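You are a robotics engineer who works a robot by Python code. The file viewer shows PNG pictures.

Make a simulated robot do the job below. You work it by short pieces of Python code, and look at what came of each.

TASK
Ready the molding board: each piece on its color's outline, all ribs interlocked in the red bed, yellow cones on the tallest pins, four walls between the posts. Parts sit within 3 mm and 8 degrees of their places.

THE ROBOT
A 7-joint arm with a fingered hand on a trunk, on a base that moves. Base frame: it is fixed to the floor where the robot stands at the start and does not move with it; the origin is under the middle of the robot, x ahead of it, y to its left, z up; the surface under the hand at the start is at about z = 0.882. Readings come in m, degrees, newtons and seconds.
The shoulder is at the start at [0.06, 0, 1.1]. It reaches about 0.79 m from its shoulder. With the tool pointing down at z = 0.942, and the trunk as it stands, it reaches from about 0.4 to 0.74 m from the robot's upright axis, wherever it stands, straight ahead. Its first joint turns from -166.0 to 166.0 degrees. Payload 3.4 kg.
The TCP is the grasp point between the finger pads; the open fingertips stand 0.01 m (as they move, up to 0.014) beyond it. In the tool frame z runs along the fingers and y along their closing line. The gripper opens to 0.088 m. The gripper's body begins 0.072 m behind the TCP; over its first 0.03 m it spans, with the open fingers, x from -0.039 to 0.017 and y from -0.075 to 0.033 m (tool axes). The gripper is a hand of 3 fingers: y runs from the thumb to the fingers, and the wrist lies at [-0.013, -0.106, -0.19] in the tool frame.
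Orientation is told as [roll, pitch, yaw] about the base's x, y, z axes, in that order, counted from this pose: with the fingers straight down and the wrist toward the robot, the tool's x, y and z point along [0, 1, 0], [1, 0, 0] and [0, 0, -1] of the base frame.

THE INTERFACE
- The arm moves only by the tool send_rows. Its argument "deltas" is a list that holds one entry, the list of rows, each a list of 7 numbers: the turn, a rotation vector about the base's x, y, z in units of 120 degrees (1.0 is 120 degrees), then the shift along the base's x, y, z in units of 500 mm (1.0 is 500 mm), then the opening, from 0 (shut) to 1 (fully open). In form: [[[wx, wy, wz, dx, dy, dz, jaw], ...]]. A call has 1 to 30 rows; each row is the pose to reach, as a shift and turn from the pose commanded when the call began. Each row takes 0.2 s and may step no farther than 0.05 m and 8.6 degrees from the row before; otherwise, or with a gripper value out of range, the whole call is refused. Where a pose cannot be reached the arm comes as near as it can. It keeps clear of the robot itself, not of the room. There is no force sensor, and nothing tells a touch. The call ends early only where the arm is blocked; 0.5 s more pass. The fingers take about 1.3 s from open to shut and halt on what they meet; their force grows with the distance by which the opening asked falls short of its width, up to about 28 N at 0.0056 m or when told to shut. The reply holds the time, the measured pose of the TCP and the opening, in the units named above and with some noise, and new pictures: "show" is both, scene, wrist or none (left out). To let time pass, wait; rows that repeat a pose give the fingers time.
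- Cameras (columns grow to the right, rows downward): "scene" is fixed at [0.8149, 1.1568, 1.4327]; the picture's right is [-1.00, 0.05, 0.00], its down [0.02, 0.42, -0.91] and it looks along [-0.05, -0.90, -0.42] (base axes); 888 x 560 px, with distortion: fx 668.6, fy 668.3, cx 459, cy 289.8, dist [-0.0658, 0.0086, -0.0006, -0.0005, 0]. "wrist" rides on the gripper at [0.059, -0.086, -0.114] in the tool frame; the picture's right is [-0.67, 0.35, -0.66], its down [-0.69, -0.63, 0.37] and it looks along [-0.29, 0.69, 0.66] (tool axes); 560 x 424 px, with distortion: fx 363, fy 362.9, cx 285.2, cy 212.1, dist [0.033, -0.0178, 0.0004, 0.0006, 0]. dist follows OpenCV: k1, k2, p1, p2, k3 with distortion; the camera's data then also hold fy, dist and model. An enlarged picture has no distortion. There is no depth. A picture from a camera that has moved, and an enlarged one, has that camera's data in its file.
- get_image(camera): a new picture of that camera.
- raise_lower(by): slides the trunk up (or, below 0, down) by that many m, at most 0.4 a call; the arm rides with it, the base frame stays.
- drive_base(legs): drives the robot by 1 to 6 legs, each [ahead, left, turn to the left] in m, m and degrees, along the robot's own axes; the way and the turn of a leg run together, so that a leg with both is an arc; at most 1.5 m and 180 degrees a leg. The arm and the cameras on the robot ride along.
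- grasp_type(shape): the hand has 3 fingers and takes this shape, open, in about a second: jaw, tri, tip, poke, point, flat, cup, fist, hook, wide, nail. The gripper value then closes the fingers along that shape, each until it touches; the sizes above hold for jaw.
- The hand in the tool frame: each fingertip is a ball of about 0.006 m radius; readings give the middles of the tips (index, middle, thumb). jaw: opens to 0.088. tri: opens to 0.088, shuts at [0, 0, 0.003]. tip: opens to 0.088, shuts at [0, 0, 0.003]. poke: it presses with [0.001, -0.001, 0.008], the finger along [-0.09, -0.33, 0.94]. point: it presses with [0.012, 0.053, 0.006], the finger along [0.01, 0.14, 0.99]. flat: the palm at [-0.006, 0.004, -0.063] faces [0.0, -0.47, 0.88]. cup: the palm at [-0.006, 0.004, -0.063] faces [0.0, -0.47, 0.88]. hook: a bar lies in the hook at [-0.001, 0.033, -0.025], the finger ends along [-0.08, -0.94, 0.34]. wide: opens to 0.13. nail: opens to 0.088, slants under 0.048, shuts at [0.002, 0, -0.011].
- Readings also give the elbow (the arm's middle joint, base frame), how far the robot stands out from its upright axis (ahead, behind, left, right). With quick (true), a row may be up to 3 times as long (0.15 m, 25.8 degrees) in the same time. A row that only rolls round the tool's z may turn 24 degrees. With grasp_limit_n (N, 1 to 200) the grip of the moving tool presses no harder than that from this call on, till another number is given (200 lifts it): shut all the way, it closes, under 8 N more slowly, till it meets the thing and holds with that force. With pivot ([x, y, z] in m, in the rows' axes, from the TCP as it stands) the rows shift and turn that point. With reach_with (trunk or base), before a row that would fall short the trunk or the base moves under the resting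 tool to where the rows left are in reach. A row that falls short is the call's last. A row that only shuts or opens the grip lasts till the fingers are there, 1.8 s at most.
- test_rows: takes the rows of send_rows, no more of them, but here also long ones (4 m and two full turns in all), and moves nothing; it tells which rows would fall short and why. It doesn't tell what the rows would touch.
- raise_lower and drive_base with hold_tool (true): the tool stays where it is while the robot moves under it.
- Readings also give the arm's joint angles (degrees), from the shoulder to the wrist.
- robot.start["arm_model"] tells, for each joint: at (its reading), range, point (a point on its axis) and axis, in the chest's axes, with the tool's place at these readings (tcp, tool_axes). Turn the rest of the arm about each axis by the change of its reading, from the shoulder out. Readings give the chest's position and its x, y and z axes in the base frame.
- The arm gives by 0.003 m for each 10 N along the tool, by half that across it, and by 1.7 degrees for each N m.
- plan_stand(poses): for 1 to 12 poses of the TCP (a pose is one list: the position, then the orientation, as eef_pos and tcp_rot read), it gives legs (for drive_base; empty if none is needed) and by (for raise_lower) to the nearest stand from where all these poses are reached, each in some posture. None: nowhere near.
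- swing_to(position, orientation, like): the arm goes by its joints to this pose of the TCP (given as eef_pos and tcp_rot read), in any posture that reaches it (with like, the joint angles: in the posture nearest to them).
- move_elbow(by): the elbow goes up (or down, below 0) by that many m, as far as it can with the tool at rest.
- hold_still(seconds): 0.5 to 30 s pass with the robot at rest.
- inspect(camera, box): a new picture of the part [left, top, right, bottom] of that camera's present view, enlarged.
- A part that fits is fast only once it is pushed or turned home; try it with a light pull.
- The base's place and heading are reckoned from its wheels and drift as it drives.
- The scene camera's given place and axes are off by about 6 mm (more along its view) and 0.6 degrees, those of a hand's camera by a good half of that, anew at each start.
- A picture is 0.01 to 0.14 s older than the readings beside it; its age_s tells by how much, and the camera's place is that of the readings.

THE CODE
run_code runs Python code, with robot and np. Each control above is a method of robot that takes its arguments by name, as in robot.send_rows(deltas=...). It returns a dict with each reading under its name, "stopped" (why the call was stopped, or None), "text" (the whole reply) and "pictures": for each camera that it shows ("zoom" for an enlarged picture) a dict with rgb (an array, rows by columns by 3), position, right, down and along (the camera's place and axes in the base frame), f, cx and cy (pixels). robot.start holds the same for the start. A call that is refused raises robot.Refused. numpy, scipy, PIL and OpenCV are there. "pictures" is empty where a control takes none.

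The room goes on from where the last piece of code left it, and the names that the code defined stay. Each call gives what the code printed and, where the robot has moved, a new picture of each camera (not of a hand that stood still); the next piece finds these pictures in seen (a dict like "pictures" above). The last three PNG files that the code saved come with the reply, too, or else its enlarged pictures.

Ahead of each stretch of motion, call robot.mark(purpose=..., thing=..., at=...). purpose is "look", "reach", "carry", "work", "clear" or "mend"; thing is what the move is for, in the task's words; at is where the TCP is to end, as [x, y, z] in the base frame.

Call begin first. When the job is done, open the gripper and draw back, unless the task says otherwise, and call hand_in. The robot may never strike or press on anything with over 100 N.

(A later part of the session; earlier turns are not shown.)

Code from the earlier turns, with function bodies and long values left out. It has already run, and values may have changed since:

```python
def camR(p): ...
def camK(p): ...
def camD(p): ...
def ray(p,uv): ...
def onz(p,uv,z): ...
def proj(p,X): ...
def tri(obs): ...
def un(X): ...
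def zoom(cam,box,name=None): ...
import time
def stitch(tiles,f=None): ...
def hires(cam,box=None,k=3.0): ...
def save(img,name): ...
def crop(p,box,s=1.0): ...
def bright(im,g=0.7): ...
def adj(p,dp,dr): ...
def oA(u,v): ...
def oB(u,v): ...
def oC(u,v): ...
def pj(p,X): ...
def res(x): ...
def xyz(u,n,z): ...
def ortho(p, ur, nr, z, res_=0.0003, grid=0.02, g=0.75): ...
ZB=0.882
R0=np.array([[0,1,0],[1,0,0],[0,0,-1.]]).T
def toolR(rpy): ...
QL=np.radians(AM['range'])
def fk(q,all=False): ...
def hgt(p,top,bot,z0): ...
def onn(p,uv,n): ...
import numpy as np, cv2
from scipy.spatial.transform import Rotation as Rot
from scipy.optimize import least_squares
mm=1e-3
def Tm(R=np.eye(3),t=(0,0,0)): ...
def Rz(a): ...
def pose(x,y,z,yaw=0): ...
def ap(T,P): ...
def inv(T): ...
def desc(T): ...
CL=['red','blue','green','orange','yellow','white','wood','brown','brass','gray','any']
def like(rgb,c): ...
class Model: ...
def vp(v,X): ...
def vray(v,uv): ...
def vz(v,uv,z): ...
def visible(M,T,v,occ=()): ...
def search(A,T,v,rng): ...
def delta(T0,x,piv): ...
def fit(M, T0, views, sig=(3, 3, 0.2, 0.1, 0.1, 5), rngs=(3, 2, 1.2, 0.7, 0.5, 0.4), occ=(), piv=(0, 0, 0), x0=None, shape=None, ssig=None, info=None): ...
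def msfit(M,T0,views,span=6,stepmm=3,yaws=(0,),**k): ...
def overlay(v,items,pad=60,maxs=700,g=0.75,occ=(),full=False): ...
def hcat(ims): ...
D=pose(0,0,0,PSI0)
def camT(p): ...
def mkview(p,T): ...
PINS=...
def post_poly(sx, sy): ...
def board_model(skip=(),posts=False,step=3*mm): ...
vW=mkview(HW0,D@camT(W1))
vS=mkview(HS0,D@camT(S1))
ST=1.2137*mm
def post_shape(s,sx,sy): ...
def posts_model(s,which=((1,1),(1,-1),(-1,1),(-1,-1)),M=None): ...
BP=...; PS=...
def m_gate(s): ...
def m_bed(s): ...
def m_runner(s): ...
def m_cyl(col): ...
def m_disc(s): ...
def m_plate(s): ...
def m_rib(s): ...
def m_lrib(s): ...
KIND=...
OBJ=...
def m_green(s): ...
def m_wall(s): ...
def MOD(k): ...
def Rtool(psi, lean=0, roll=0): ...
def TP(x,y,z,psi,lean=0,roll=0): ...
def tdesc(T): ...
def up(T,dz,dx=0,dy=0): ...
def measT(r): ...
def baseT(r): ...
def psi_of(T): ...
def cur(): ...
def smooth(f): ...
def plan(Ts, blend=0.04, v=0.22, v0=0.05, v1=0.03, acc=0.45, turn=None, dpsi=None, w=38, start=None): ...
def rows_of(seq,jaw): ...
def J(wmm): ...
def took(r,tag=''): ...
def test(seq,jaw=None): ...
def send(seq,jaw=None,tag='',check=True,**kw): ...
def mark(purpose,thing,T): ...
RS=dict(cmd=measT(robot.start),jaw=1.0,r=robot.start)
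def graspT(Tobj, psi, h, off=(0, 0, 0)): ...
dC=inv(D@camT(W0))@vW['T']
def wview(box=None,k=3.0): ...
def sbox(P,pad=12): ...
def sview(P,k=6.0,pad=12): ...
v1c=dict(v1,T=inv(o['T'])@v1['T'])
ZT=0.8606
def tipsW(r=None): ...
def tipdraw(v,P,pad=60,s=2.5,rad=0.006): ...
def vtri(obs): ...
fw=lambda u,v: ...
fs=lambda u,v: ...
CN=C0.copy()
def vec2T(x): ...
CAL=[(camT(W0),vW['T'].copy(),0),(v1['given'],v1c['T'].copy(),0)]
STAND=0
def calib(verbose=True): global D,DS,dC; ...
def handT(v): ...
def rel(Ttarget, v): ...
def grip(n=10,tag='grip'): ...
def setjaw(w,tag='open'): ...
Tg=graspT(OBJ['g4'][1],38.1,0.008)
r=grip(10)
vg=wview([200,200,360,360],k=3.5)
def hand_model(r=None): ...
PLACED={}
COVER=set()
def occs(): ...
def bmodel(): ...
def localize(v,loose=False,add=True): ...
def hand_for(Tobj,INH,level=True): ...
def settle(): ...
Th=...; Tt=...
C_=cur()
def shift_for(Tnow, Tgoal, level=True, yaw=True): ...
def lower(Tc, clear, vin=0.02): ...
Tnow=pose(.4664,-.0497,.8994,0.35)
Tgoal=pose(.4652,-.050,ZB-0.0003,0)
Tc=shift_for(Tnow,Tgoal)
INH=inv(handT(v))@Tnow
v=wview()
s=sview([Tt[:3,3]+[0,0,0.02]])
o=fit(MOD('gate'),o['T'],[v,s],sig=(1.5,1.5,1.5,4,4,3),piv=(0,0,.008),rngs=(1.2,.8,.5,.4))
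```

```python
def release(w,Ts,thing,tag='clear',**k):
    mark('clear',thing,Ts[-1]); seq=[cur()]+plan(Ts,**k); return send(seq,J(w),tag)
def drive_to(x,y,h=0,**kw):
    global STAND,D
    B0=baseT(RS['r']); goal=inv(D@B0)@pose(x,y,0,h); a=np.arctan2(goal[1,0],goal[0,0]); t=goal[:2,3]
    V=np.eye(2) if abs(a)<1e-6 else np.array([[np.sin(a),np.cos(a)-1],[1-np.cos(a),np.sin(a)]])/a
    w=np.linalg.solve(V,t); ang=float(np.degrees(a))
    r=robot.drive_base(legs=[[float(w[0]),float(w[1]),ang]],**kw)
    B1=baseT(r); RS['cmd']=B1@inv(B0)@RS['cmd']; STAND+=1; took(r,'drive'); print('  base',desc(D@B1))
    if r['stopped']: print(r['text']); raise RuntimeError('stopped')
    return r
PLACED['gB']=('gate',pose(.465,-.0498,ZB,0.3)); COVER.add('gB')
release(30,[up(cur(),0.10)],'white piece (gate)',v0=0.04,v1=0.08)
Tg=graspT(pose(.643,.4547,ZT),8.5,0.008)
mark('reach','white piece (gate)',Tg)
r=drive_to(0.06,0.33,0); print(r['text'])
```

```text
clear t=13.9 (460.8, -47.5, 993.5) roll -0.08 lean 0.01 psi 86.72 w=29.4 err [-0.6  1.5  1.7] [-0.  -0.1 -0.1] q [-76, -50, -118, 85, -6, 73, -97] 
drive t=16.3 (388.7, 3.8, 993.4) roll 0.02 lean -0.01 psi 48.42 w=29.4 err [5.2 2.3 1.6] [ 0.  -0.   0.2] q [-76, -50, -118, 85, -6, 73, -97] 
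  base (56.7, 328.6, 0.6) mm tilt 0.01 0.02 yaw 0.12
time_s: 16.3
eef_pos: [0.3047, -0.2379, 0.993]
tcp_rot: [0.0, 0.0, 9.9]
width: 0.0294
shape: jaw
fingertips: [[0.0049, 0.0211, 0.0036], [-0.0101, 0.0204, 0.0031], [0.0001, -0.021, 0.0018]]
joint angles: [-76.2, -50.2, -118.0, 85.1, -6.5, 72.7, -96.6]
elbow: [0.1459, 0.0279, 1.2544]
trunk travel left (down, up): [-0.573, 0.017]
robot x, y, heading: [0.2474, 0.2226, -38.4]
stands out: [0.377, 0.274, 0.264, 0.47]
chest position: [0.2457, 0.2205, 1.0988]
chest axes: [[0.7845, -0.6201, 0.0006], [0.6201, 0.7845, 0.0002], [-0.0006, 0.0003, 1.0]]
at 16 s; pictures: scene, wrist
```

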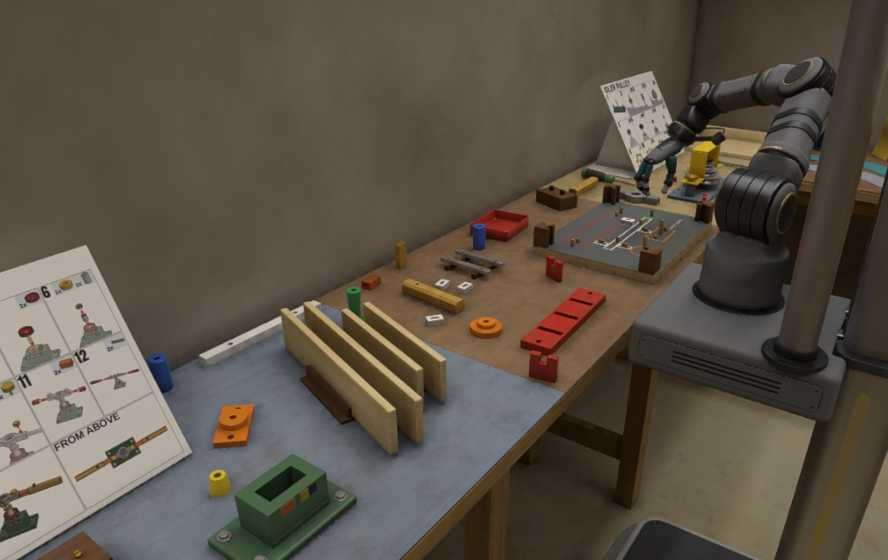

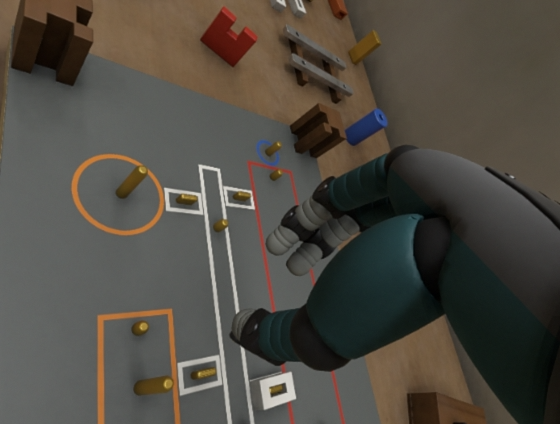

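```python
def reanchor(Mb,Cb):
    # after a drive: Mb, Cb = measured and commanded pose before it
    p=zoom('wrist',[0,0,560,424]); G_=camT(p)@inv(CN); Ma=measT(RS['r'])
    dpsi=psi_of(G_)-psi_of(Mb)
    RS['cmd']=Tm(Rz(dpsi)@Cb[:3,:3],0.6*G_[:3,3]+0.4*Ma[:3,3])
p=zoom('wrist',[0,0,560,424]); G_=camT(p)@inv(CN); print(tdesc(D@G_),tdesc(cur()))
RS['cmd']=Tm(Rz(psi_of(G_)-psi_of(RS['cmd']))@RS['cmd'][:3,:3],0.6*G_[:3,3]+0.4*measT(RS['r'])[:3,3])
def drive_to(x,y,h=0,**kw):
    global STAND,D
    Mb=camT(zoom('wrist',[0,0,560,424]))@inv(CN); Cb=RS['cmd'].copy()
    r=RS['r']; cx=np.array(r['chest axes'][0]); B0=pose(r['chest position'][0],r['chest position'][1],0,np.degrees(np.arctan2(cx[1],cx[0])))
    goal=inv(D@B0)@pose(x,y,0,h); a=np.arctan2(goal[1,0],goal[0,0]); t=goal[:2,3]
    if abs(a)<np.radians(0.6): a=0.0
    V=np.eye(2) if abs(a)<1e-6 else np.array([[np.sin(a),np.cos(a)-1],[1-np.cos(a),np.sin(a)]])/a
    w=np.linalg.solve(V,t)
    r=robot.drive_base(legs=[[float(w[0]),float(w[1]),float(np.degrees(a))]],**kw); RS['r']=r; settle()
    reanchor(Mb,Cb); STAND+=1; took(r,'drive'); print('  base',desc(D@baseT(r)))
    if r['stopped']: print(r['text']); raise RuntimeError('stopped')
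    return r
v=wview(); o=localize(v,loose=6)
o=fit(MOD('gate'),PLACED['gB'][1],[v],sig=(1,1,.3,.3,.3,3)); print('gB',desc(o['T']),o['stats']); PLACED['gB']=('gate',o['T'])
SV=mkview(hires('scene',[130,215,660,500],k=5),vS['T'])
for n in ['g1','g2','g3','bed','runner','blue1','blue2','cone1','disc','plate','rib1','rib2']:
    k,T=OBJ[n]; P=vz(vS,vp(vS,T[:3,3]),ZT); T=Tm(T[:3,:3],P)
    o=msfit(MOD(k),T,[SV],span=3,sig=(5,5,.05,.01,.01,5 if k not in('blue','cone','disc') else .001)); OBJ[n][1]=o['T']; print(n,desc(o['T']),o['stats'])
for n in ['rib1','blue1']:
    k,T=OBJ[n]; o=fit(MOD(k),T,[SV,v],sig=(5,5,3,.01,.01,5 if k=='rib' else .001)); print('2 views',n,desc(o['T']),o['stats'])
```

```text
(388.9, 2.4, 992.7) roll 0.14 lean -0.09 psi 48.46 (383.5, 1.5, 991.8) roll 0.03 lean -0.01 psi 48.20
board fix [-0.13  0.62  0.23] [-0.05 -0.02  0.07] [(1243, 1080, 0.15)] sd [0.08 0.11 0.12 0.04 0.04 0.02]
dC [-0.1  -0.78 -2.67] [ 0.16 -0.09 -0.06] z 0.6 D (1.6, 0.5, 0.6) mm tilt 0.03 0.01 yaw 38.59 last res [-0.    0.   -0.17  0.04  0.02 -0.   -0.66  0.   -0.2 ]
gB (465.2, -50.6, 882.0) mm tilt 0.03 0.01 yaw 0.28 [(205, 160, 0.11)]
g1 (644.6, 452.3, 860.6) mm tilt 0.00 -0.00 yaw 98.41 [(251, 105, 0.08)]
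g2 (600.3, 436.9, 860.6) mm tilt 0.00 -0.00 yaw 91.94 [(251, 108, 0.06)]
g3 (567.0, 578.4, 860.6) mm tilt 0.00 -0.00 yaw 51.96 [(251, 126, 0.09)]
bed (376.0, 441.7, 860.6) mm tilt -0.00 -0.00 yaw 2.29 [(724, 558, 0.11)]
runner (784.7, 782.6, 860.6) mm tilt 0.00 -0.00 yaw -1.58 [(499, 272, 0.15)]
blue1 (699.9, 238.6, 860.6) mm tilt -0.00 -0.00 yaw 0.00 [(217, 167, 0.25)]
blue2 (779.4, 985.2, 860.6) mm tilt -0.00 -0.00 yaw -0.00 [(216, 134, 0.21)]
cone1 (523.1, 1072.5, 860.6) mm tilt -0.00 -0.00 yaw -0.00 [(142, 142, 0.08)]
disc (475.1, 551.3, 860.6) mm tilt -0.00 -0.00 yaw 0.00 [(371, 292, 0.21)]
plate (608.5, 983.4, 860.6) mm tilt -0.00 0.00 yaw 43.66 [(545, 475, 0.12)]
rib1 (483.9, 285.8, 860.6) mm tilt 0.00 0.00 yaw -25.32 [(274, 158, 0.22)]
rib2 (321.0, 625.2, 860.6) mm tilt -0.00 0.00 yaw 9.96 [(280, 241, 0.15)]
2 views rib1 (483.1, 286.8, 860.9) mm tilt 0.00 0.00 yaw -24.48 [(274, 147, 0.25), (241, 188, 0.22)]
2 views blue1 (700.4, 237.9, 860.4) mm tilt -0.00 -0.00 yaw 0.00 [(217, 176, 0.24), (216, 177, 0.22)]
at 16 s; pictures: 175_zoom.png, 176_zoom.png, 177_zoom.png
```

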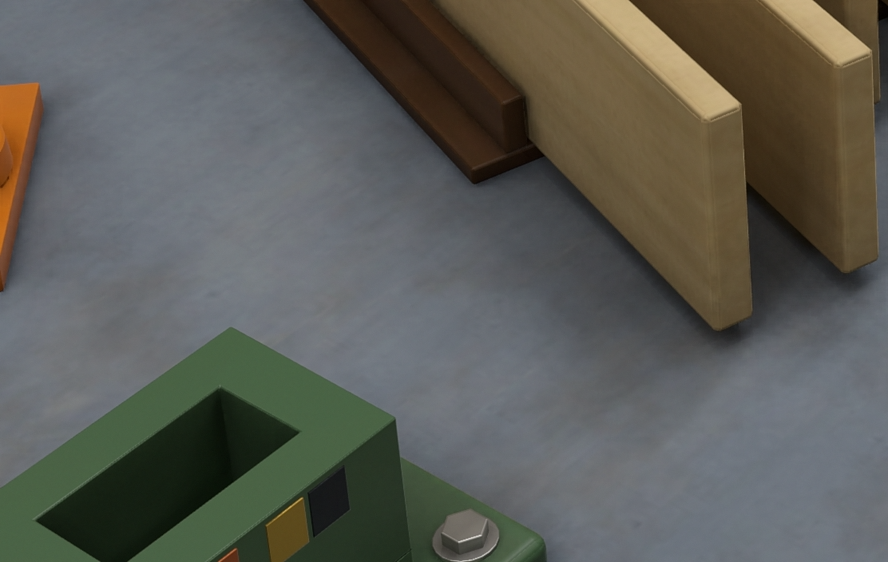

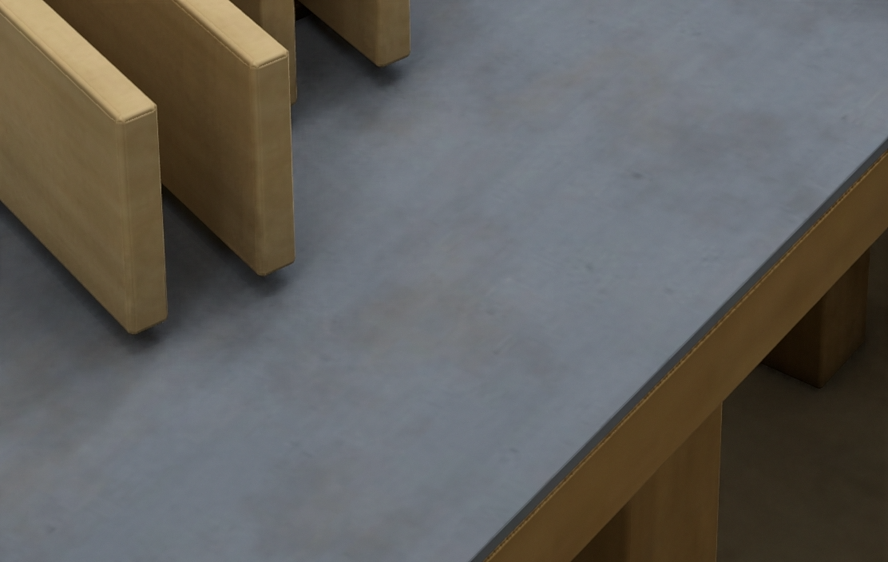

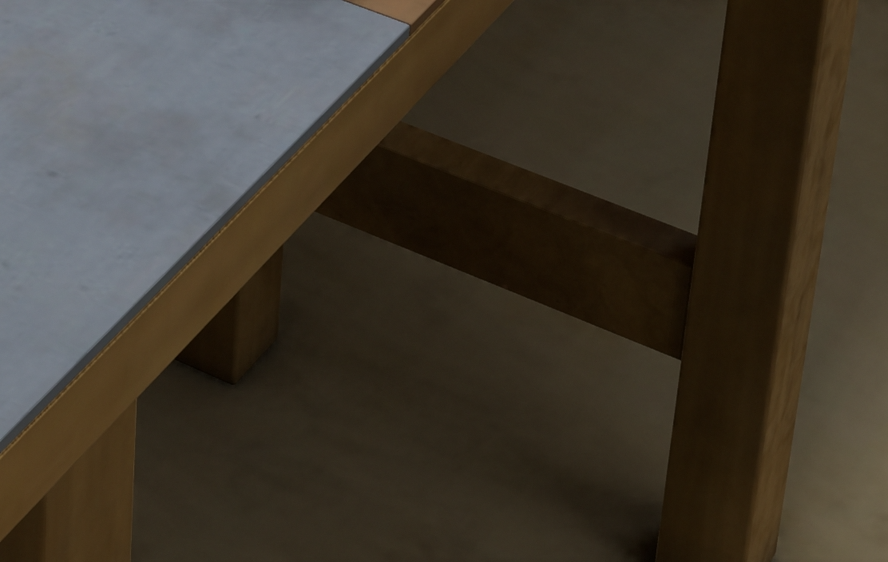

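```python
def yaw_of(T): return np.degrees(np.arctan2(T[1,0],T[0,0]))
def pixbox(P,pad=25):
    v_=dict(T=cur()@CN@dC,f=363.,cx=285.2,cy=212.1); q=vp(v_,P); lo=q.min(0)-pad; hi=q.max(0)+pad
    return [max(0,lo[0]),max(0,lo[1]),min(560,hi[0]),min(424,hi[1])]
def look(n,span=3,yaws=(0,),full=False,zs=.4,extra=()):
    k,T=OBJ[n]; M=MOD(k); settle()
    v=wview(None if full else pixbox(ap(T,M.all(np.array([0,0,1.]))[:,:3]),30))
    v['occ']=[(hand_model(),handT(v),1*mm)]+list(extra)
    o=msfit(M,T,[v],span=span,yaws=yaws,sig=(8,8,zs,.05,.05,8 if k not in('blue','cone','disc','green') else .001))
    print(n,desc(o['T']),'moved',np.round((o['T'][:3,3]-T[:3,3])/mm,1),o['stats'],np.round(o['sd'],2)); OBJ[n][1]=o['T']
    save(overlay(v,[(M,o['T'],(0,255,255))],pad=90,maxs=1100 if full else 520,full=full),'a.png'); return v
Tg=graspT(OBJ['g1'][1],yaw_of(OBJ['g1'][1])-90,0.008)
mark('reach','white piece (gate)',Tg)
send(plan([up(Tg,0.115),up(Tg,0.04)],blend=0.07,turn=(0,0.02)),tag='hover')
v=look('g1',full=True)
```

```text
hover t=20.5 (645.2, 453.6, 912.3) roll -0.08 lean -0.22 psi 8.49 w=29.4 err [ 0.4 -0.3  0.7] [-0.1  0.2  0.1] q [-164, -44, -142, 95, -73, 24, 60] 
g1 (644.2, 454.5, 860.5) mm tilt 0.00 -0.00 yaw 98.64 moved [-0.4  2.2 -0.1] [(224, 135, 0.1)] [0.22 0.12 0.37 0.05 0.05 0.48]
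at 21 s; pictures: scene, wrist, a.png
```

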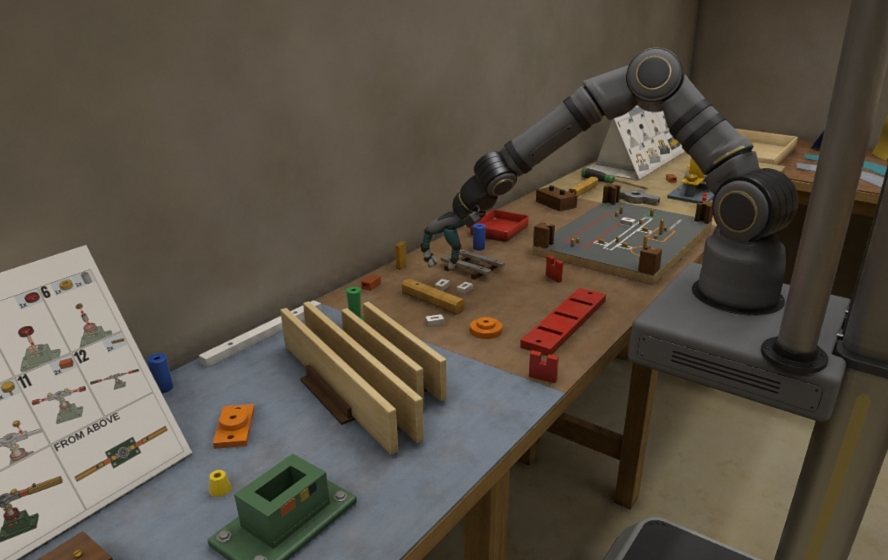

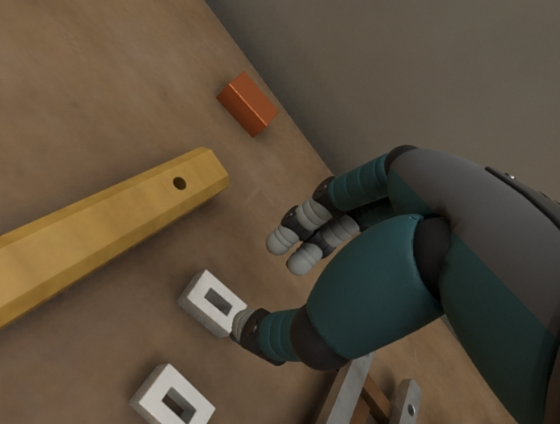

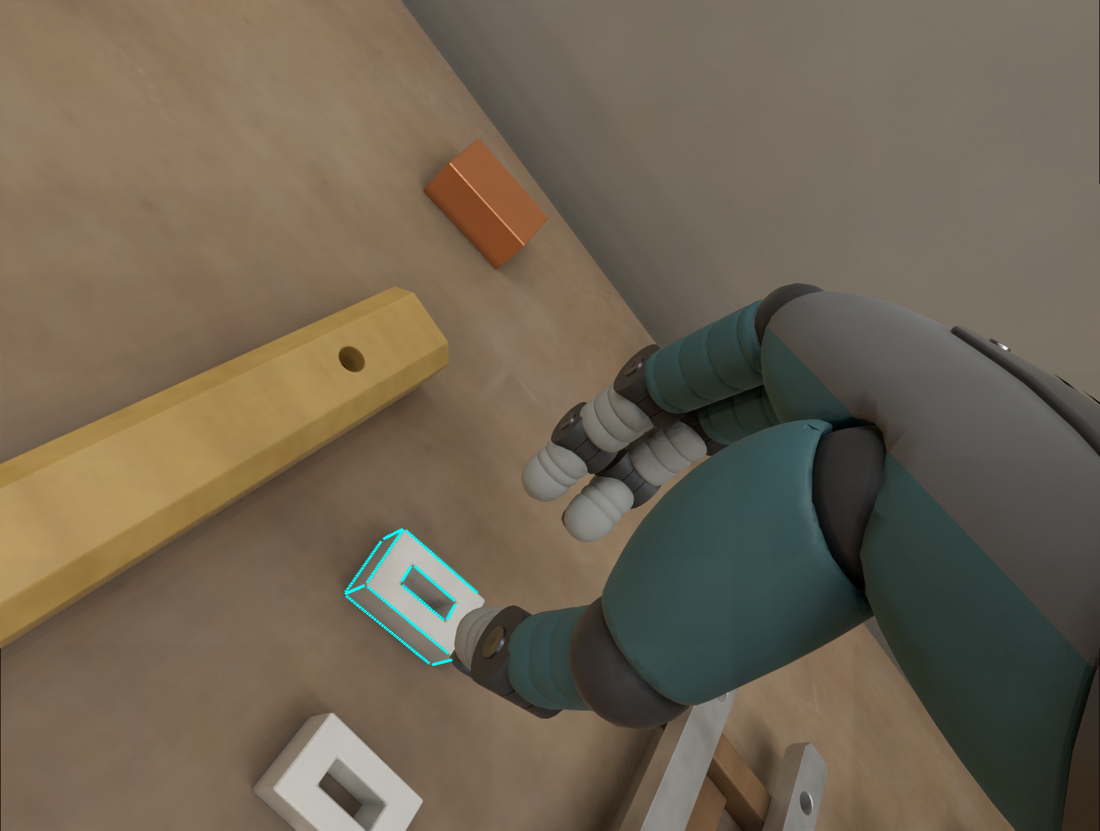

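```python
def pick(n,v,psi,h,force=10,off=(0,0,0),wr=None,mid=0.02):
    k,T=OBJ[n]; Tg=graspT(T,psi,h,off); Tg[:3,3]-=Tg[:3,:3]@np.array([-0.0006,0,0]); Tc=rel(Tg,v); Tc=Tm(Rtool(psi_of(Tc)),Tc[:3,3])
    send(plan([up(Tc,mid),Tc],blend=0.012,v=0.12,v1=0.02,acc=0.25,turn=(0,mid*0.5)),tag='down')
    r=grip(force)
    if wr: assert wr[0]<r['width']*1000<wr[1]
    return inhand(n)
def inhand(n,sig=(2,2,.4,1,1,4)):
    k,T=OBJ[n]; M=MOD(k); settle()
    vg=wview(pixbox(ap(T,M.all(np.array([0,0,1.]))[:,:3]),15)); vg['occ']=[(hand_model(),handT(vg),1*mm)]
    s=list(sig); 
    if k in('blue','cone','disc','green'): s[5]=.001
    o=fit(M,T,[vg],sig=s); I=inv(handT(vg))@o['T']; print('in hand',desc(o['T']),o['stats'],'|',desc(I))
    RS['ingrip']=overlay(vg,[(M,o['T'],(0,255,255))],pad=60,maxs=420); return I
def near_yaw(Tt,INH,psi,sym=180):
    best=min((abs((psi_of(Tt@pose(0,0,0,a)@inv(INH))-psi+180)%360-180),a) for a in np.arange(0,360,sym))
    return Tt@pose(0,0,0,best[1])
def held(k,INH,sig=(1.2,1.2,.6,2.5,2.5,3),scene=True,piv=None,loose=False,spad=12):
    M=MOD(k); settle(); v=wview(); localize(v,loose)
    T0_=handT(v)@INH; piv=inv(INH)[:3,3] if piv is None else piv; s_=list(sig)
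    if k in('blue','cone','disc','green'): s_[5]=.001
    o=fit(M,T0_,[v],sig=s_,piv=piv,rngs=(2,1.2,.7,.5,.4),occ=occs()); print('wrist',desc(o['T']),o['stats'],np.round(o['sd'],2),'shift',np.round(o['x'][:3]/mm,1)); ims=[]; o2=None
    if scene:
        s=sview(ap(o['T'],M.all(np.array([0,0,1.]))[:,:3]),pad=spad); s['occ']=v['occ']
        o2=fit(M,T0_,[v,s],sig=(2,2,2,*s_[3:]),piv=piv,rngs=(1.2,.8,.5,.4),x0=o['x'],occ=occs()+[(BP,np.eye(4),0)]); print('both ',desc(o2['T']),o2['stats'],np.round(o2['sd'],2))
        ims=[overlay(s,[(M,o2['T'],(255,0,255))],pad=50,maxs=560)]; RS['s']=s
    save(hcat([overlay(v,[(M,o['T'],(0,255,255))],pad=110,maxs=560)]+ims),'a.png'); RS['v']=v
    return v,o['T'],(o2['T'] if o2 else None)
INH=pick('g1',v,yaw_of(OBJ['g1'][1])-90,0.008,10,wr=(12,20))
Tt=near_yaw(pose(.413,-.030,ZB,0),INH,-90); Th=hand_for(Tt,INH); print(tdesc(Th))
mark('carry','white piece (gate) to its white outline',Th)
send(plan([up(cur(),0.105),up(Th,0.085),up(Th,0.016)],blend=0.05,turn=(0.03,0.04)),tag='carry')
v,Ta,Tb=held('gate',INH)
```

```text
down t=21.8 (643.6, 456.4, 872.0) roll -0.08 lean -0.22 psi 8.49 w=29.4 err [ 0.2 -0.3  0.9] [-0.1  0.2 -0.1] q [-162, -51, -139, 95, -90, 25, 72] 
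grip t=23.0 (643.6, 456.6, 872.1) roll -0.08 lean -0.22 psi 8.49 w=15.2 err [ 0.2 -0.2  1. ] [-0.1  0.2 -0.1] q [-162, -51, -139, 95, -90, 25, 72] 
  tips [[5.0, 11.0, 2.6], [-10.1, 12.1, 2.9], [-0.6, -14.5, 1.9]]
in hand (642.5, 453.5, 860.5) mm tilt -0.20 0.21 yaw 102.08 [(118, 67, 0.09)] | (-2.9, -0.9, 11.2) mm tilt 179.48 -0.18 yaw -3.59
(415.8, -31.0, 893.2) roll 0.00 lean -0.00 psi -93.59
carry t=28.1 (416.0, -30.6, 910.3) roll 0.08 lean -0.11 psi -93.51 w=13.8 err [0.1 0.4 1.1] [ 0.1 -0.1  0.1] q [-96, -41, -128, 110, -89, 56, 113] 
board fix [-0.14 -2.06  0.81] [ 0.11  0.17 -0.02] [(646, 473, 0.15)] sd [0.06 0.16 0.12 0.09 0.08 0.04]
dC [ 0.07 -1.39 -2.25] [ 0.2  -0.12 -0.16] z 0.74 D (1.1, 0.7, 0.7) mm tilt 0.05 0.00 yaw 38.47 last res [-0.01  0.22 -0.67 -0.06 -0.13  0.01 -0.38  0.8  -0.25]
wrist (414.4, -31.8, 898.4) mm tilt -0.90 0.14 yaw -0.82 [(113, 32, 0.06)] [0.32 0.51 0.55 2.28 2.   1.45] shift [ 0.6 -0.9  0.1]
both  (414.8, -31.1, 899.4) mm tilt -0.61 0.35 yaw -1.05 [(121, 38, 0.1), (149, 38, 0.2)] [0.19 0.31 0.22 1.38 1.16 1.01]
at 28 s; pictures: scene, wrist, a.png
```

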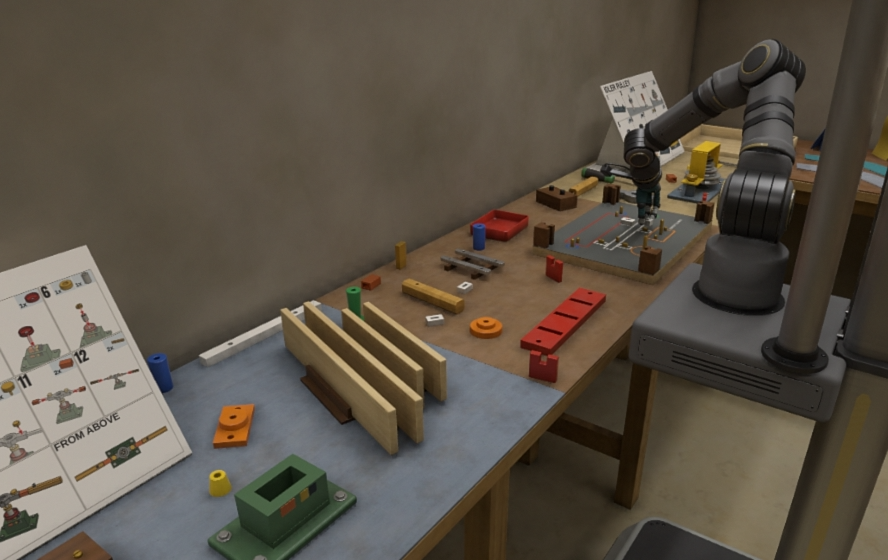

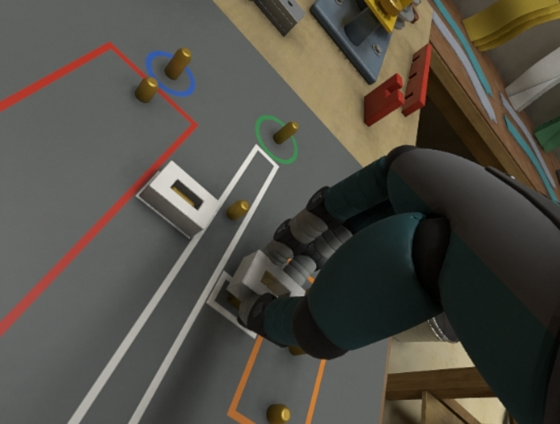

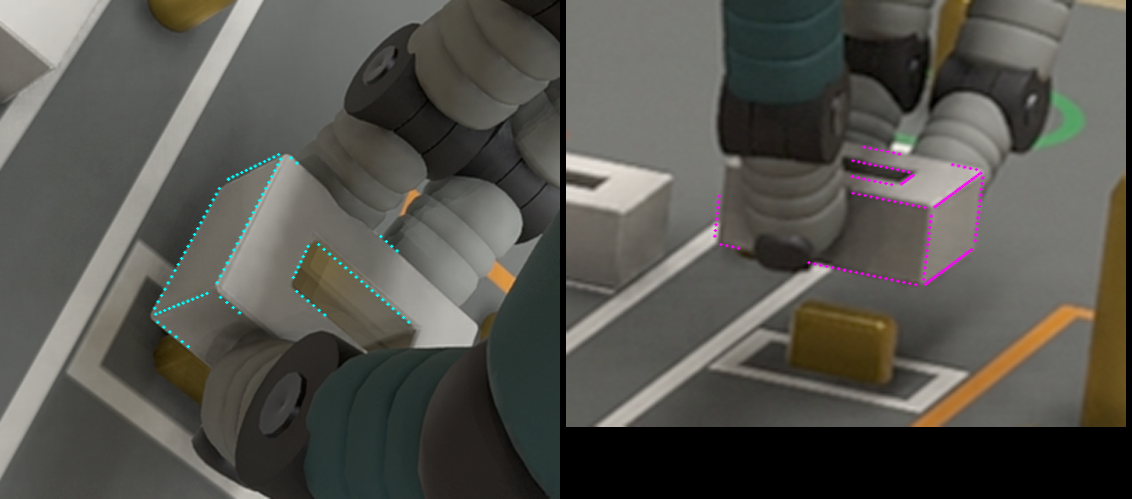

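```python
CL.append('pale'); _like=like
def like(rgb,c):
    if CL[c]=='pale':
        rgb=rgb.astype(np.float32)+1; r,g,b=rgb[...,0],rgb[...,1],rgb[...,2]; sg=lambda v:1/(1+np.exp(-np.clip(v,-30,30)))
        return sg((1.32-r/b)*20)*sg((r/b-0.93)*40)*sg((g-42)/6)
    return _like(rgb,c)
src=open('vis.py').read(); a=src.index('def search('); b=src.index('def delta(')
s_=src[a:b].replace("sc=np.tanh(g/45)*li","gi=g/np.clip(pr.mean(2),40,130)*130;sc=np.tanh(gi/45)*li"); exec(s_)
def m_gate(s):
    L,Wd,H,a,b=s;M=Model('pale',ST*.7);M.box((-L/2,-Wd/2,0),(L/2,Wd/2,H));M.slot(0,0,H,a/2,b/2);return M
def m_runner(s):
    L,Wd,H,hp,hr=s;M=Model('pale',ST*1.5);M.box((-Wd/2,-L/2,0),(Wd/2,L/2,H))
    for k in (-1,1): M.hole(0,k*hp,H,hr)
    return M
KIND['gate'][0]=m_gate; KIND['runner'][0]=m_runner
s=RS['s']
o=fit(m_gate,PLACED['gB'][1],[v,s],sig=(1,1,.1,.1,.1,3),shape=KIND['gate'][1],ssig=np.full(5,.5*mm),rngs=(1,.7,.5)); print('gB',desc(o['T']),o['shape']/mm,o['stats'])
T0_=handT(v)@INH
for vs in ([v],[v,s]):
    o=fit(MOD('gate'),T0_,vs,sig=(1.5,1.5,.6 if len(vs)==1 else 2,2.5,2.5,3),piv=(0,0,.008),rngs=(2,1.2,.7,.5,.4)); print(desc(o['T']),o['stats'],np.round(o['sd'],2))
save(hcat([overlay(v,[(MOD('gate'),o['T'],(0,255,255))],pad=50,maxs=500),overlay(s,[(MOD('gate'),o['T'],(255,0,255))],pad=30,maxs=500)]),'a.png')
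```

```text
gB (464.6, -50.5, 882.0) mm tilt 0.03 0.01 yaw 0.22 [29.5238 17.9632 11.5596 15.3431  6.2252] [(220, 203, 0.13), (254, 180, 0.25)]
(414.2, -31.6, 898.4) mm tilt 0.05 0.84 yaw -0.99 [(113, 106, 0.11)] [0.28 0.42 0.55 1.41 0.91 0.87]
(414.7, -30.7, 899.6) mm tilt 0.54 0.92 yaw -1.63 [(120, 114, 0.09), (148, 107, 0.26)] [0.1  0.15 0.12 0.74 0.57 0.59]
at 28 s; pictures: a.png
```

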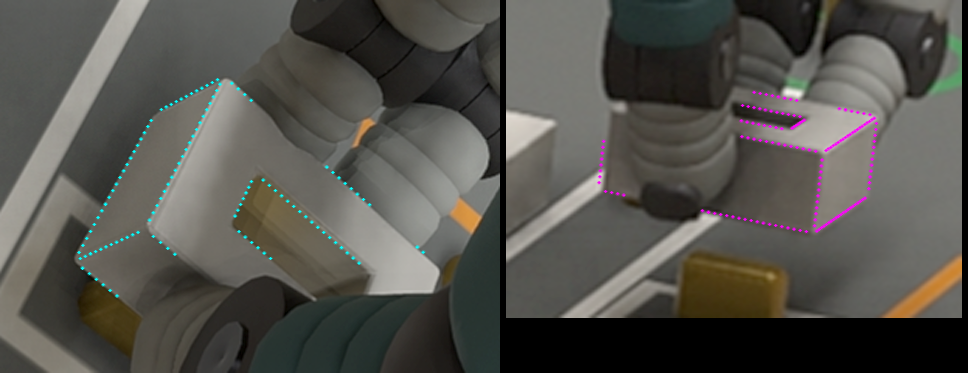

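```python
s2=sview([(.33,-.17,ZB),(.56,.12,ZB),(.56,-.17,ZB),(.33,.12,ZB)],pad=5); s2['occ']=v['occ']+occs()
B=bmodel()
for q in (s,s2):
    o=fit(B,np.eye(4),[q],sig=(2,.3,2,.001,.001,.001),rngs=(1,.7,.5),piv=(.44,0,ZB)); print(o['x'][:3]/mm,o['stats'])
def m_pins(s):
    r,h1,h2,h3=s; M=Model('brass',ST*.6)
    for k,L in PINS.items():
        for a,b,h in L:
            hh={12:h1,18:h2,35.5:h3}.get(h)
            if hh is None: continue
            M.frustum(a*mm,b*mm,ZB,ZB+hh-3.5*mm,r,r+1e-6,top=False); M.hole(a*mm,b*mm,ZB+hh,2.2*mm,-1)
    return M
o=fit(m_pins,np.eye(4),[v,s2,vW,v1c],sig=(.5,.5,.001,.001,.001,.001),rngs=(1,.7,.5),piv=(.44,0,ZB),shape=np.array([4,12,18,35.5])*mm,ssig=np.full(4,1*mm)); print(o['x'][:3]/mm,o['shape']/mm,o['stats'])
o=fit(m_gate,PLACED['gB'][1],[v,s2],sig=(1,1,1,.1,.1,3),shape=KIND['gate'][1],ssig=np.full(5,.5*mm),rngs=(1,.7,.5)); print('gB',desc(o['T']),o['shape']/mm,o['stats'])
save(hcat([overlay(v,[(m_gate(o['shape']),o['T'],(0,255,255))],pad=30,maxs=500),overlay(s2,[(m_gate(o['shape']),o['T'],(255,0,255))],pad=30,maxs=500)]),'a.png')
```

```text
[-0.1062  0.0301 -0.031 ] [(1376, 1217, 0.14)]
[-0.0058 -0.0496 -0.0107] [(1342, 1210, 0.14)]
[ 0.1271  0.1263 -0.    ] [ 3.9049 12.1479 18.098  35.1756] [(264, 254, 0.09), (574, 459, 0.19), (687, 618, 0.19), (267, 247, 0.13)]
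gB (465.4, -50.3, 882.6) mm tilt 0.02 0.01 yaw 0.24 [30.043  18.0171 11.2001 15.4138  6.1413] [(223, 198, 0.11), (257, 155, 0.27)]
at 28 s; pictures: a.png
```

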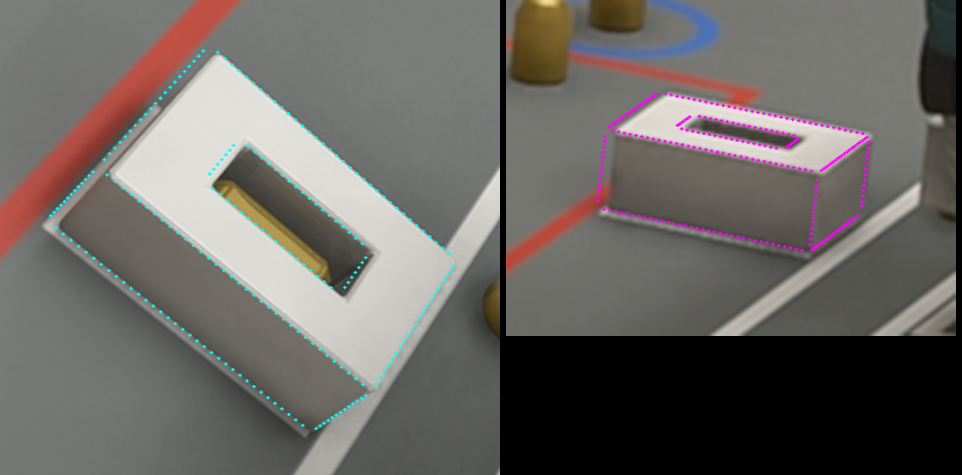

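```python
def toponly(M,zmin):
    A=np.vstack(M.E); M.E=[A[(A[:,2]>zmin)&(np.abs(A[:,5])<.5)]]; M._a=None; return M
f_=lambda s_: toponly(m_gate(s_),0.009)
for vs in ([v],[s2],[v,s2]):
    o=msfit(f_(KIND['gate'][1]),PLACED['gB'][1],vs,span=1,stepmm=1,sig=(1,1,1 if len(vs)>1 else .01,.1,.1,3)); print(desc(o['T']),o['stats'])
o=fit(f_,o['T'],[v,s2],sig=(1,1,1,.1,.1,3),shape=KIND['gate'][1],ssig=np.array([.5,.5,.001,.5,.5])*mm,rngs=(.7,.5,.4)); print('gB',desc(o['T']),o['shape']/mm,o['stats'])
save(hcat([overlay(v,[(m_gate(o['shape']),o['T'],(0,255,255))],pad=30,maxs=500),overlay(s2,[(m_gate(o['shape']),o['T'],(255,0,255))],pad=30,maxs=500)]),'a.png')
```

```text
(464.6, -51.0, 882.0) mm tilt 0.03 0.01 yaw 0.31 [(160, 160, 0.1)]
(465.2, -50.9, 882.0) mm tilt 0.04 0.01 yaw -0.04 [(34, 2, 0.48)]
(464.6, -50.4, 882.8) mm tilt 0.02 0.01 yaw 0.36 [(160, 149, 0.08), (160, 160, 0.09)]
gB (464.6, -50.4, 882.8) mm tilt 0.02 0.02 yaw 0.35 [29.5799 18.0127 11.     15.4543  6.1626] [(160, 147, 0.07), (160, 160, 0.1)]
at 28 s; pictures: a.png
```

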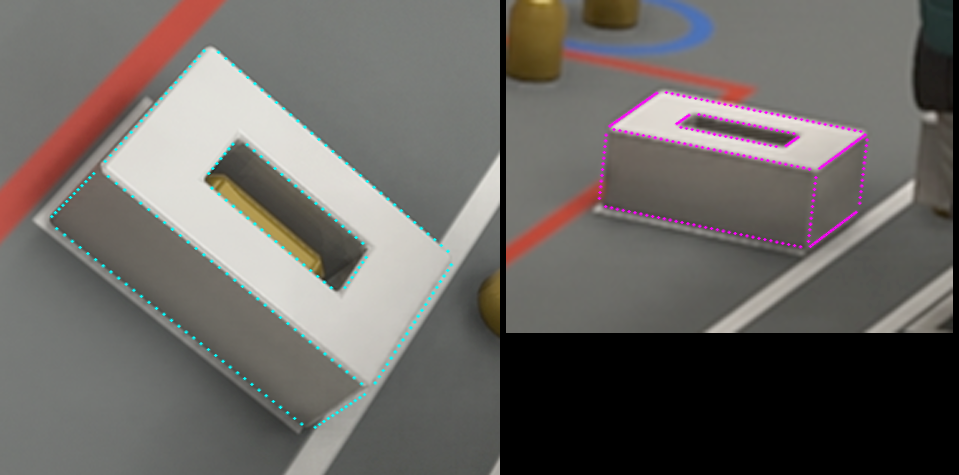

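```python
PLACED['gB']=('gate',o['T'])
def check(k,Tgoal,zmin=None,sig=(1.5,1.5,2,2,2,3),scene=True):
    M=MOD(k); settle(); v=wview(); localize(v)
    if zmin: M=toponly(M,zmin)
    vs=[v]; s_=list(sig)
    if k in('blue','cone','disc','green'): s_[5]=.001
    if scene: s=sview(ap(Tgoal,M.all(np.array([0,0,1.]))[:,:3])); s['occ']=v['occ']; vs.append(s); RS['s']=s
    o=fit(M,Tgoal,vs,sig=s_,piv=(0,0,0),rngs=(1.5,1.2,.8,.5,.4),occ=occs()+[(BP,np.eye(4),0)]); print('check',desc(o['T']),o['stats'],np.round(o['sd'],2))
    save(hcat([overlay(q,[(M,o['T'],(0,255,255))],pad=70,maxs=520) for q in vs]),'a.png'); RS['v']=v
    return o['T']
Tnow=pose(.4147,-.0307,.8996,-1.4); Tgoal=pose(.4129,-.030,ZB+0.0003,0)
lower(shift_for(Tnow,Tgoal),0.0115)
Tf=check('gate',up(Tgoal,.0005),0.009)
```

```text
lower t=29.5 (413.6, -29.7, 894.4) roll 0.17 lean -0.03 psi -92.23 w=13.8 err [-0.   1.7  2.4] [ 0.  -0.2  0.1] q [-94, -45, -127, 111, -95, 56, 115] 
board fix [-0.16 -0.22 -1.15] [-0.01  0.15 -0.13] [(626, 465, 0.14)] sd [0.04 0.13 0.13 0.08 0.08 0.03]
dC [ 0.01 -1.44 -2.23] [ 0.2  -0.09 -0.18] z 0.78 D (0.7, 1.0, 0.8) mm tilt 0.07 0.02 yaw 38.43 last res [ 0.12  0.12  1.03  0.   -0.1   0.09 -0.38  0.84 -0.27]
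check (412.8, -30.1, 882.7) mm tilt -0.05 -0.24 yaw -0.41 [(70, 70, 0.07), (69, 66, 0.14)] [0.35 0.22 0.15 0.76 1.04 0.92]
at 29 s; pictures: scene, wrist, a.png
```

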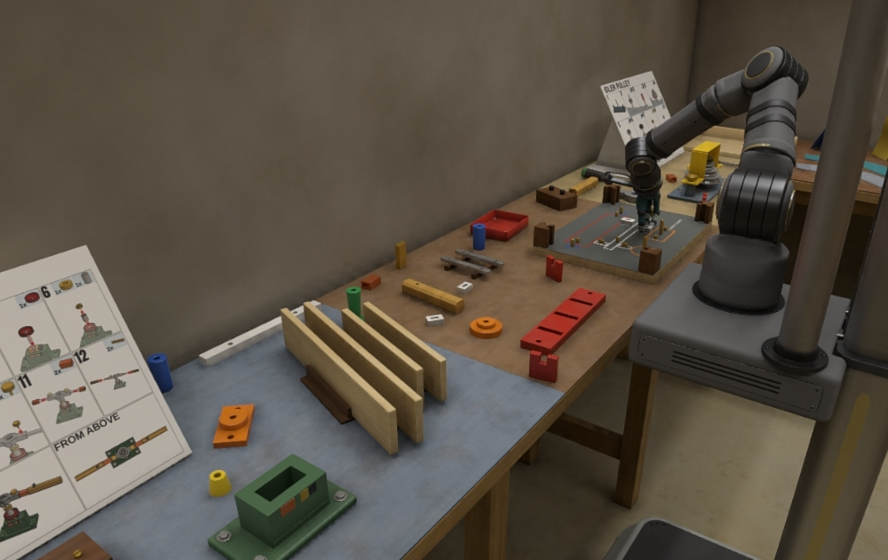

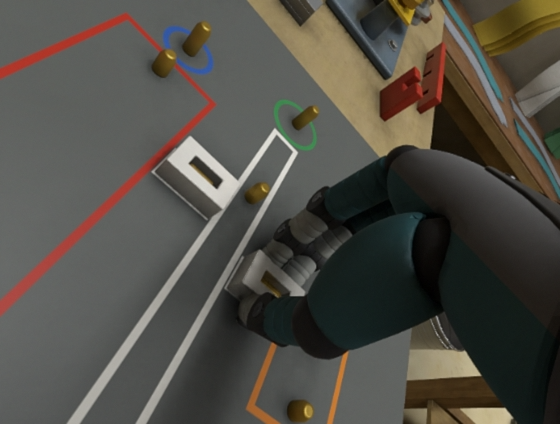

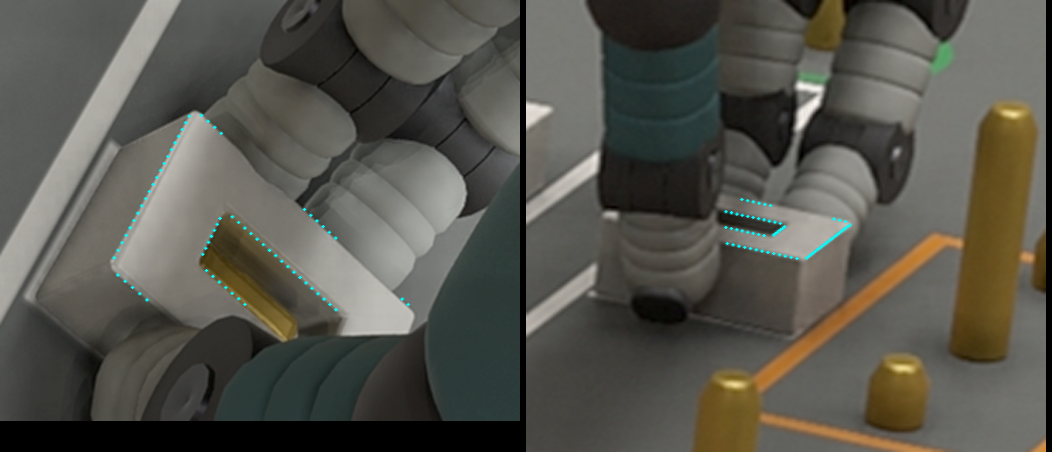

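```python
PLACED['gD']=('gate',Tf); COVER.add('gD')
def chestT(r=None):
    r=r or RS['r']; return D@Tm(np.array(r['chest axes']).T,r['chest position'])
def ik(Tw,seed,Tch=None,pref=None,wp=0.02):
    Tl=inv(chestT() if Tch is None else Tch)@Tw; seed=np.radians(seed); pref=seed if pref is None else np.radians(pref)
    def res(q):
        p,Rm=fk(q); return np.r_[(p-Tl[:3,3])*100,Rot.from_matrix(Rm@Tl[:3,:3].T).as_rotvec()*20,(q-pref)*wp]
    s=least_squares(res,np.clip(seed,QL[:,0]+.01,QL[:,1]-.01),bounds=(QL[:,0],QL[:,1])); return np.degrees(s.x),np.linalg.norm(s.fun[:3])*10
qn=np.array(RS['r']['joint angles'])
Tup=up(cur(),0.11); qa,e=ik(Tup,qn); print(np.round(qa),e)
Tg=graspT(OBJ['g2'][1],yaw_of(OBJ['g2'][1])-90,0.008)
for seed in ([0,45,0,90,0,-20,0],[0,45,30,90,-90,20,90],[-20,45,-30,90,90,20,-90],[0,45,0,90,0,20,0]):
    qb,e=ik(up(Tg,0.12),seed,wp=0.1); print(np.round(qb),round(e,2))
    print('   ',[np.round(ap(chestT(),fk(np.radians(qa+(qb-qa)*t))[0]),2).tolist() for t in (.2,.4,.6,.8)])
for n,T in dict(g3=TP(.567,.58,.872,-38),gA=TP(.465,.1,.894,-93),bedp=TP(.376,.442,.872,2),bedt=TP(.509,.02,.894,0),green=TP(.68,.66,.91,30),greent=TP(.439,-.142,.93,-40),blue=TP(.70,.238,.90,-10)).items():
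    q,e=ik(T,[0,45,0,90,0,0,0],wp=0.1); print(n,np.round(q),round(e,2))
```

```text
[ -83.  -34. -112.  108.  -78.   61.   98.] 0.0001375793954599555
[-25.  20. -12. 107. -12.  18.  23.] 0.01
    [[0.48, 0.03, 1.1], [0.54, 0.13, 1.15], [0.58, 0.24, 1.14], [0.6, 0.34, 1.08]]
[ 27.  27.  48. 107. -62.  29.  59.] 0.01
    [[0.48, 0.01, 1.15], [0.54, 0.11, 1.21], [0.6, 0.22, 1.16], [0.61, 0.33, 1.05]]
[-70.  42. -71. 107.  66.  32. -35.] 0.01
    [[0.46, 0.06, 1.06], [0.5, 0.17, 1.09], [0.54, 0.28, 1.09], [0.58, 0.38, 1.06]]
[-24.  20. -12. 107. -13.  18.  23.] 0.01
    [[0.48, 0.03, 1.1], [0.54, 0.13, 1.15], [0.58, 0.24, 1.14], [0.6, 0.34, 1.08]]
g3 [-68.  57. -40.  83.  -6.  42.  88.] 0.01
gA [-34.  50. -63. 117.  16.  27.  66.] 0.01
bedp [  -7.   15.   27.  147. -105.   26.  130.] 24.46
bedt [ 81.  47.  42.  98.   1.  20. -57.] 0.01
green [-28.  63.   4.  49.  -5.  30.   2.] 0.01
greent [ 70.  42.  14.  84.  13.  20. -34.] 0.01
blue [ 9. 48. -1. 80.  2. 15. -1.] 0.0
at 29 s; pictures: none, as the robot has not moved
```

```python
def swing(Tw,like):
    B=inv(D)@Tw; e=Rot.from_matrix(B[:3,:3]@R0.T).as_euler('xyz',degrees=True)
    r=robot.swing_to(position=[float(a) for a in B[:3,3]],orientation=[float(a) for a in e],like=[float(a) for a in like]); RS['cmd']=B; took(r,'swing')
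    if r['stopped']: print(r['text']); raise RuntimeError('stopped')
    return r
release(30,[up(cur(),0.11)],'white piece (gate)',v0=0.04,v1=0.08)
mark('reach','white piece (gate)',Tg)
qb,e=ik(up(Tg,0.11),[-15,22,0,107,0,18,10],wp=0.1); print(np.round(qb))
swing(up(Tg,0.11),qb)
send(plan([up(Tg,0.04)],v0=0.08),tag='hover')
v=look('g2')
```

```text
clear t=32.2 (413.8, -30.1, 1003.9) roll 0.14 lean -0.04 psi -92.27 w=29.4 err [0.3 1.3 2. ] [ 0.  -0.2  0.1] q [-84, -32, -113, 108, -76, 60, 98] 
[-26.  21. -14. 107. -10.  16.  22.]
swing t=35.1 (600.0, 438.9, 982.0) roll -0.06 lean 0.15 psi 2.13 w=29.4 err [-0.7  0.4  0.4] [-0.1 -0.1  0.2] q [-27, 21, -15, 107, -10, 16, 22] 
hover t=36.4 (601.1, 439.3, 911.5) roll 0.14 lean 0.05 psi 2.03 w=29.4 err [ 0.4  0.9 -0.1] [ 0.1 -0.   0.1] q [-28, 30, -16, 109, -9, 6, 24] 
g2 (600.7, 438.2, 860.5) mm tilt 0.00 -0.00 yaw 92.00 moved [ 0.5  1.3 -0.1] [(201, 192, 0.11)] [0.21 0.13 0.37 0.05 0.05 0.45]
at 36 s; pictures: scene, wrist, a.png
```

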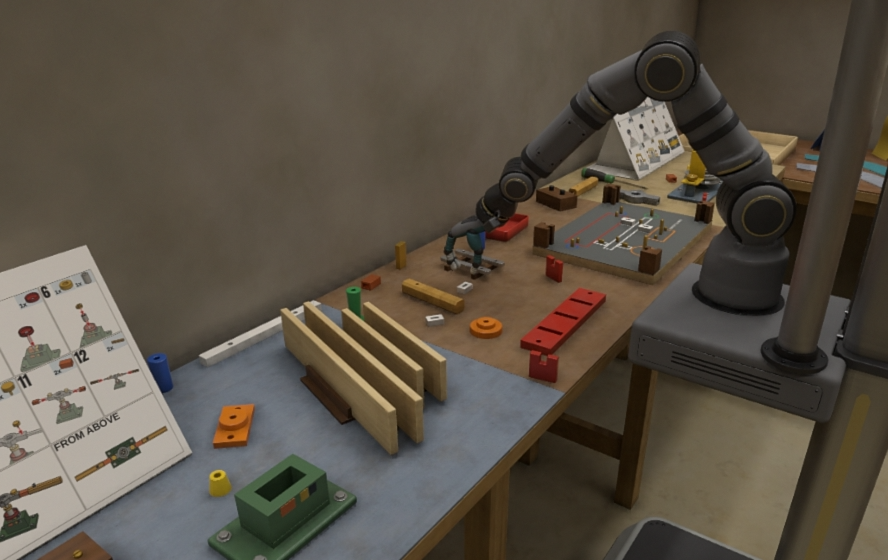

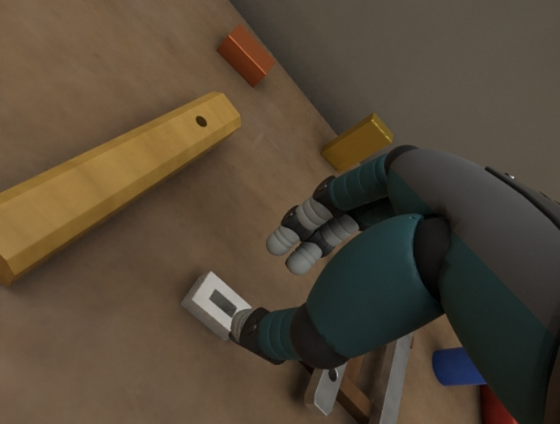

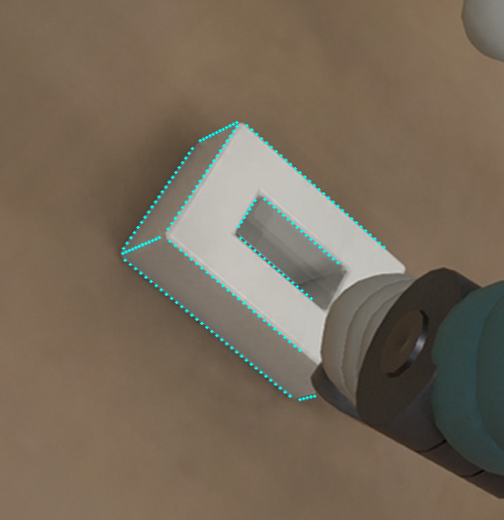

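```python
INH=pick('g2',v,yaw_of(OBJ['g2'][1])-90,0.008,10,wr=(12,20))
Tt=near_yaw(pose(.465,.100,ZB,0),INH,-90); Th=hand_for(Tt,INH); print(tdesc(Th))
mark('carry','white piece (gate) to its white outline',Th)
send(plan([up(cur(),0.10),up(Th,0.08),up(Th,0.016)],blend=0.05,turn=(0.03,0.04)),tag='carry')
v,Ta,Tb=held('gate',INH)
```

```text
down t=37.7 (600.7, 440.5, 873.5) roll 0.14 lean 0.05 psi 2.03 w=29.4 err [0.2 0.6 0.1] [ 0.1 -0.   0.1] q [-29, 36, -17, 108, -8, 0, 25] 
grip t=38.9 (600.6, 440.5, 873.3) roll 0.14 lean 0.05 psi 2.03 w=14.8 err [ 0.   0.6 -0.1] [ 0.1 -0.   0.1] q [-29, 37, -17, 108, -8, 0, 25] 
  tips [[5.0, 13.3, 4.1], [-8.5, 13.1, 3.1], [0.2, -13.0, 2.0]]
in hand (602.9, 437.3, 860.6) mm tilt 0.22 -0.15 yaw 92.33 [(113, 105, 0.08)] | (-3.3, 1.0, 12.4) mm tilt -179.74 0.05 yaw -0.24
(468.3, 101.0, 894.4) roll 0.00 lean -0.00 psi -90.24
carry t=43.0 (466.9, 99.8, 911.7) roll 0.14 lean 0.06 psi -90.27 w=14.2 err [-1.4 -1.2  1.3] [-0.1 -0.1 -0. ] q [-32, 41, -59, 117, -2, 27, 76] 
board fix [ 0.57 -0.91 -0.01] [-0.1  -0.09  0.06] [(964, 651, 0.14)] sd [0.04 0.06 0.11 0.03 0.06 0.01]
dC [ 0.06 -1.33 -2.2 ] [ 0.28 -0.13 -0.24] z 0.71 D (0.9, 1.5, 0.7) mm tilt 0.05 0.02 yaw 38.33 last res [-0.27  0.6  -0.04  0.08  0.06 -0.06 -0.29  0.94 -0.24]
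wrist (464.8, 99.1, 897.3) mm tilt -0.14 -0.17 yaw -0.44 [(113, 99, 0.12)] [0.27 0.41 0.54 1.51 1.34 1.08] shift [ 0.1 -0.1  0. ]
both  (465.0, 100.4, 899.0) mm tilt 0.96 -0.57 yaw 0.13 [(122, 89, 0.13), (147, 126, 0.18)] [0.11 0.18 0.14 0.64 0.57 0.79]
at 43 s; pictures: scene, wrist, a.png
```

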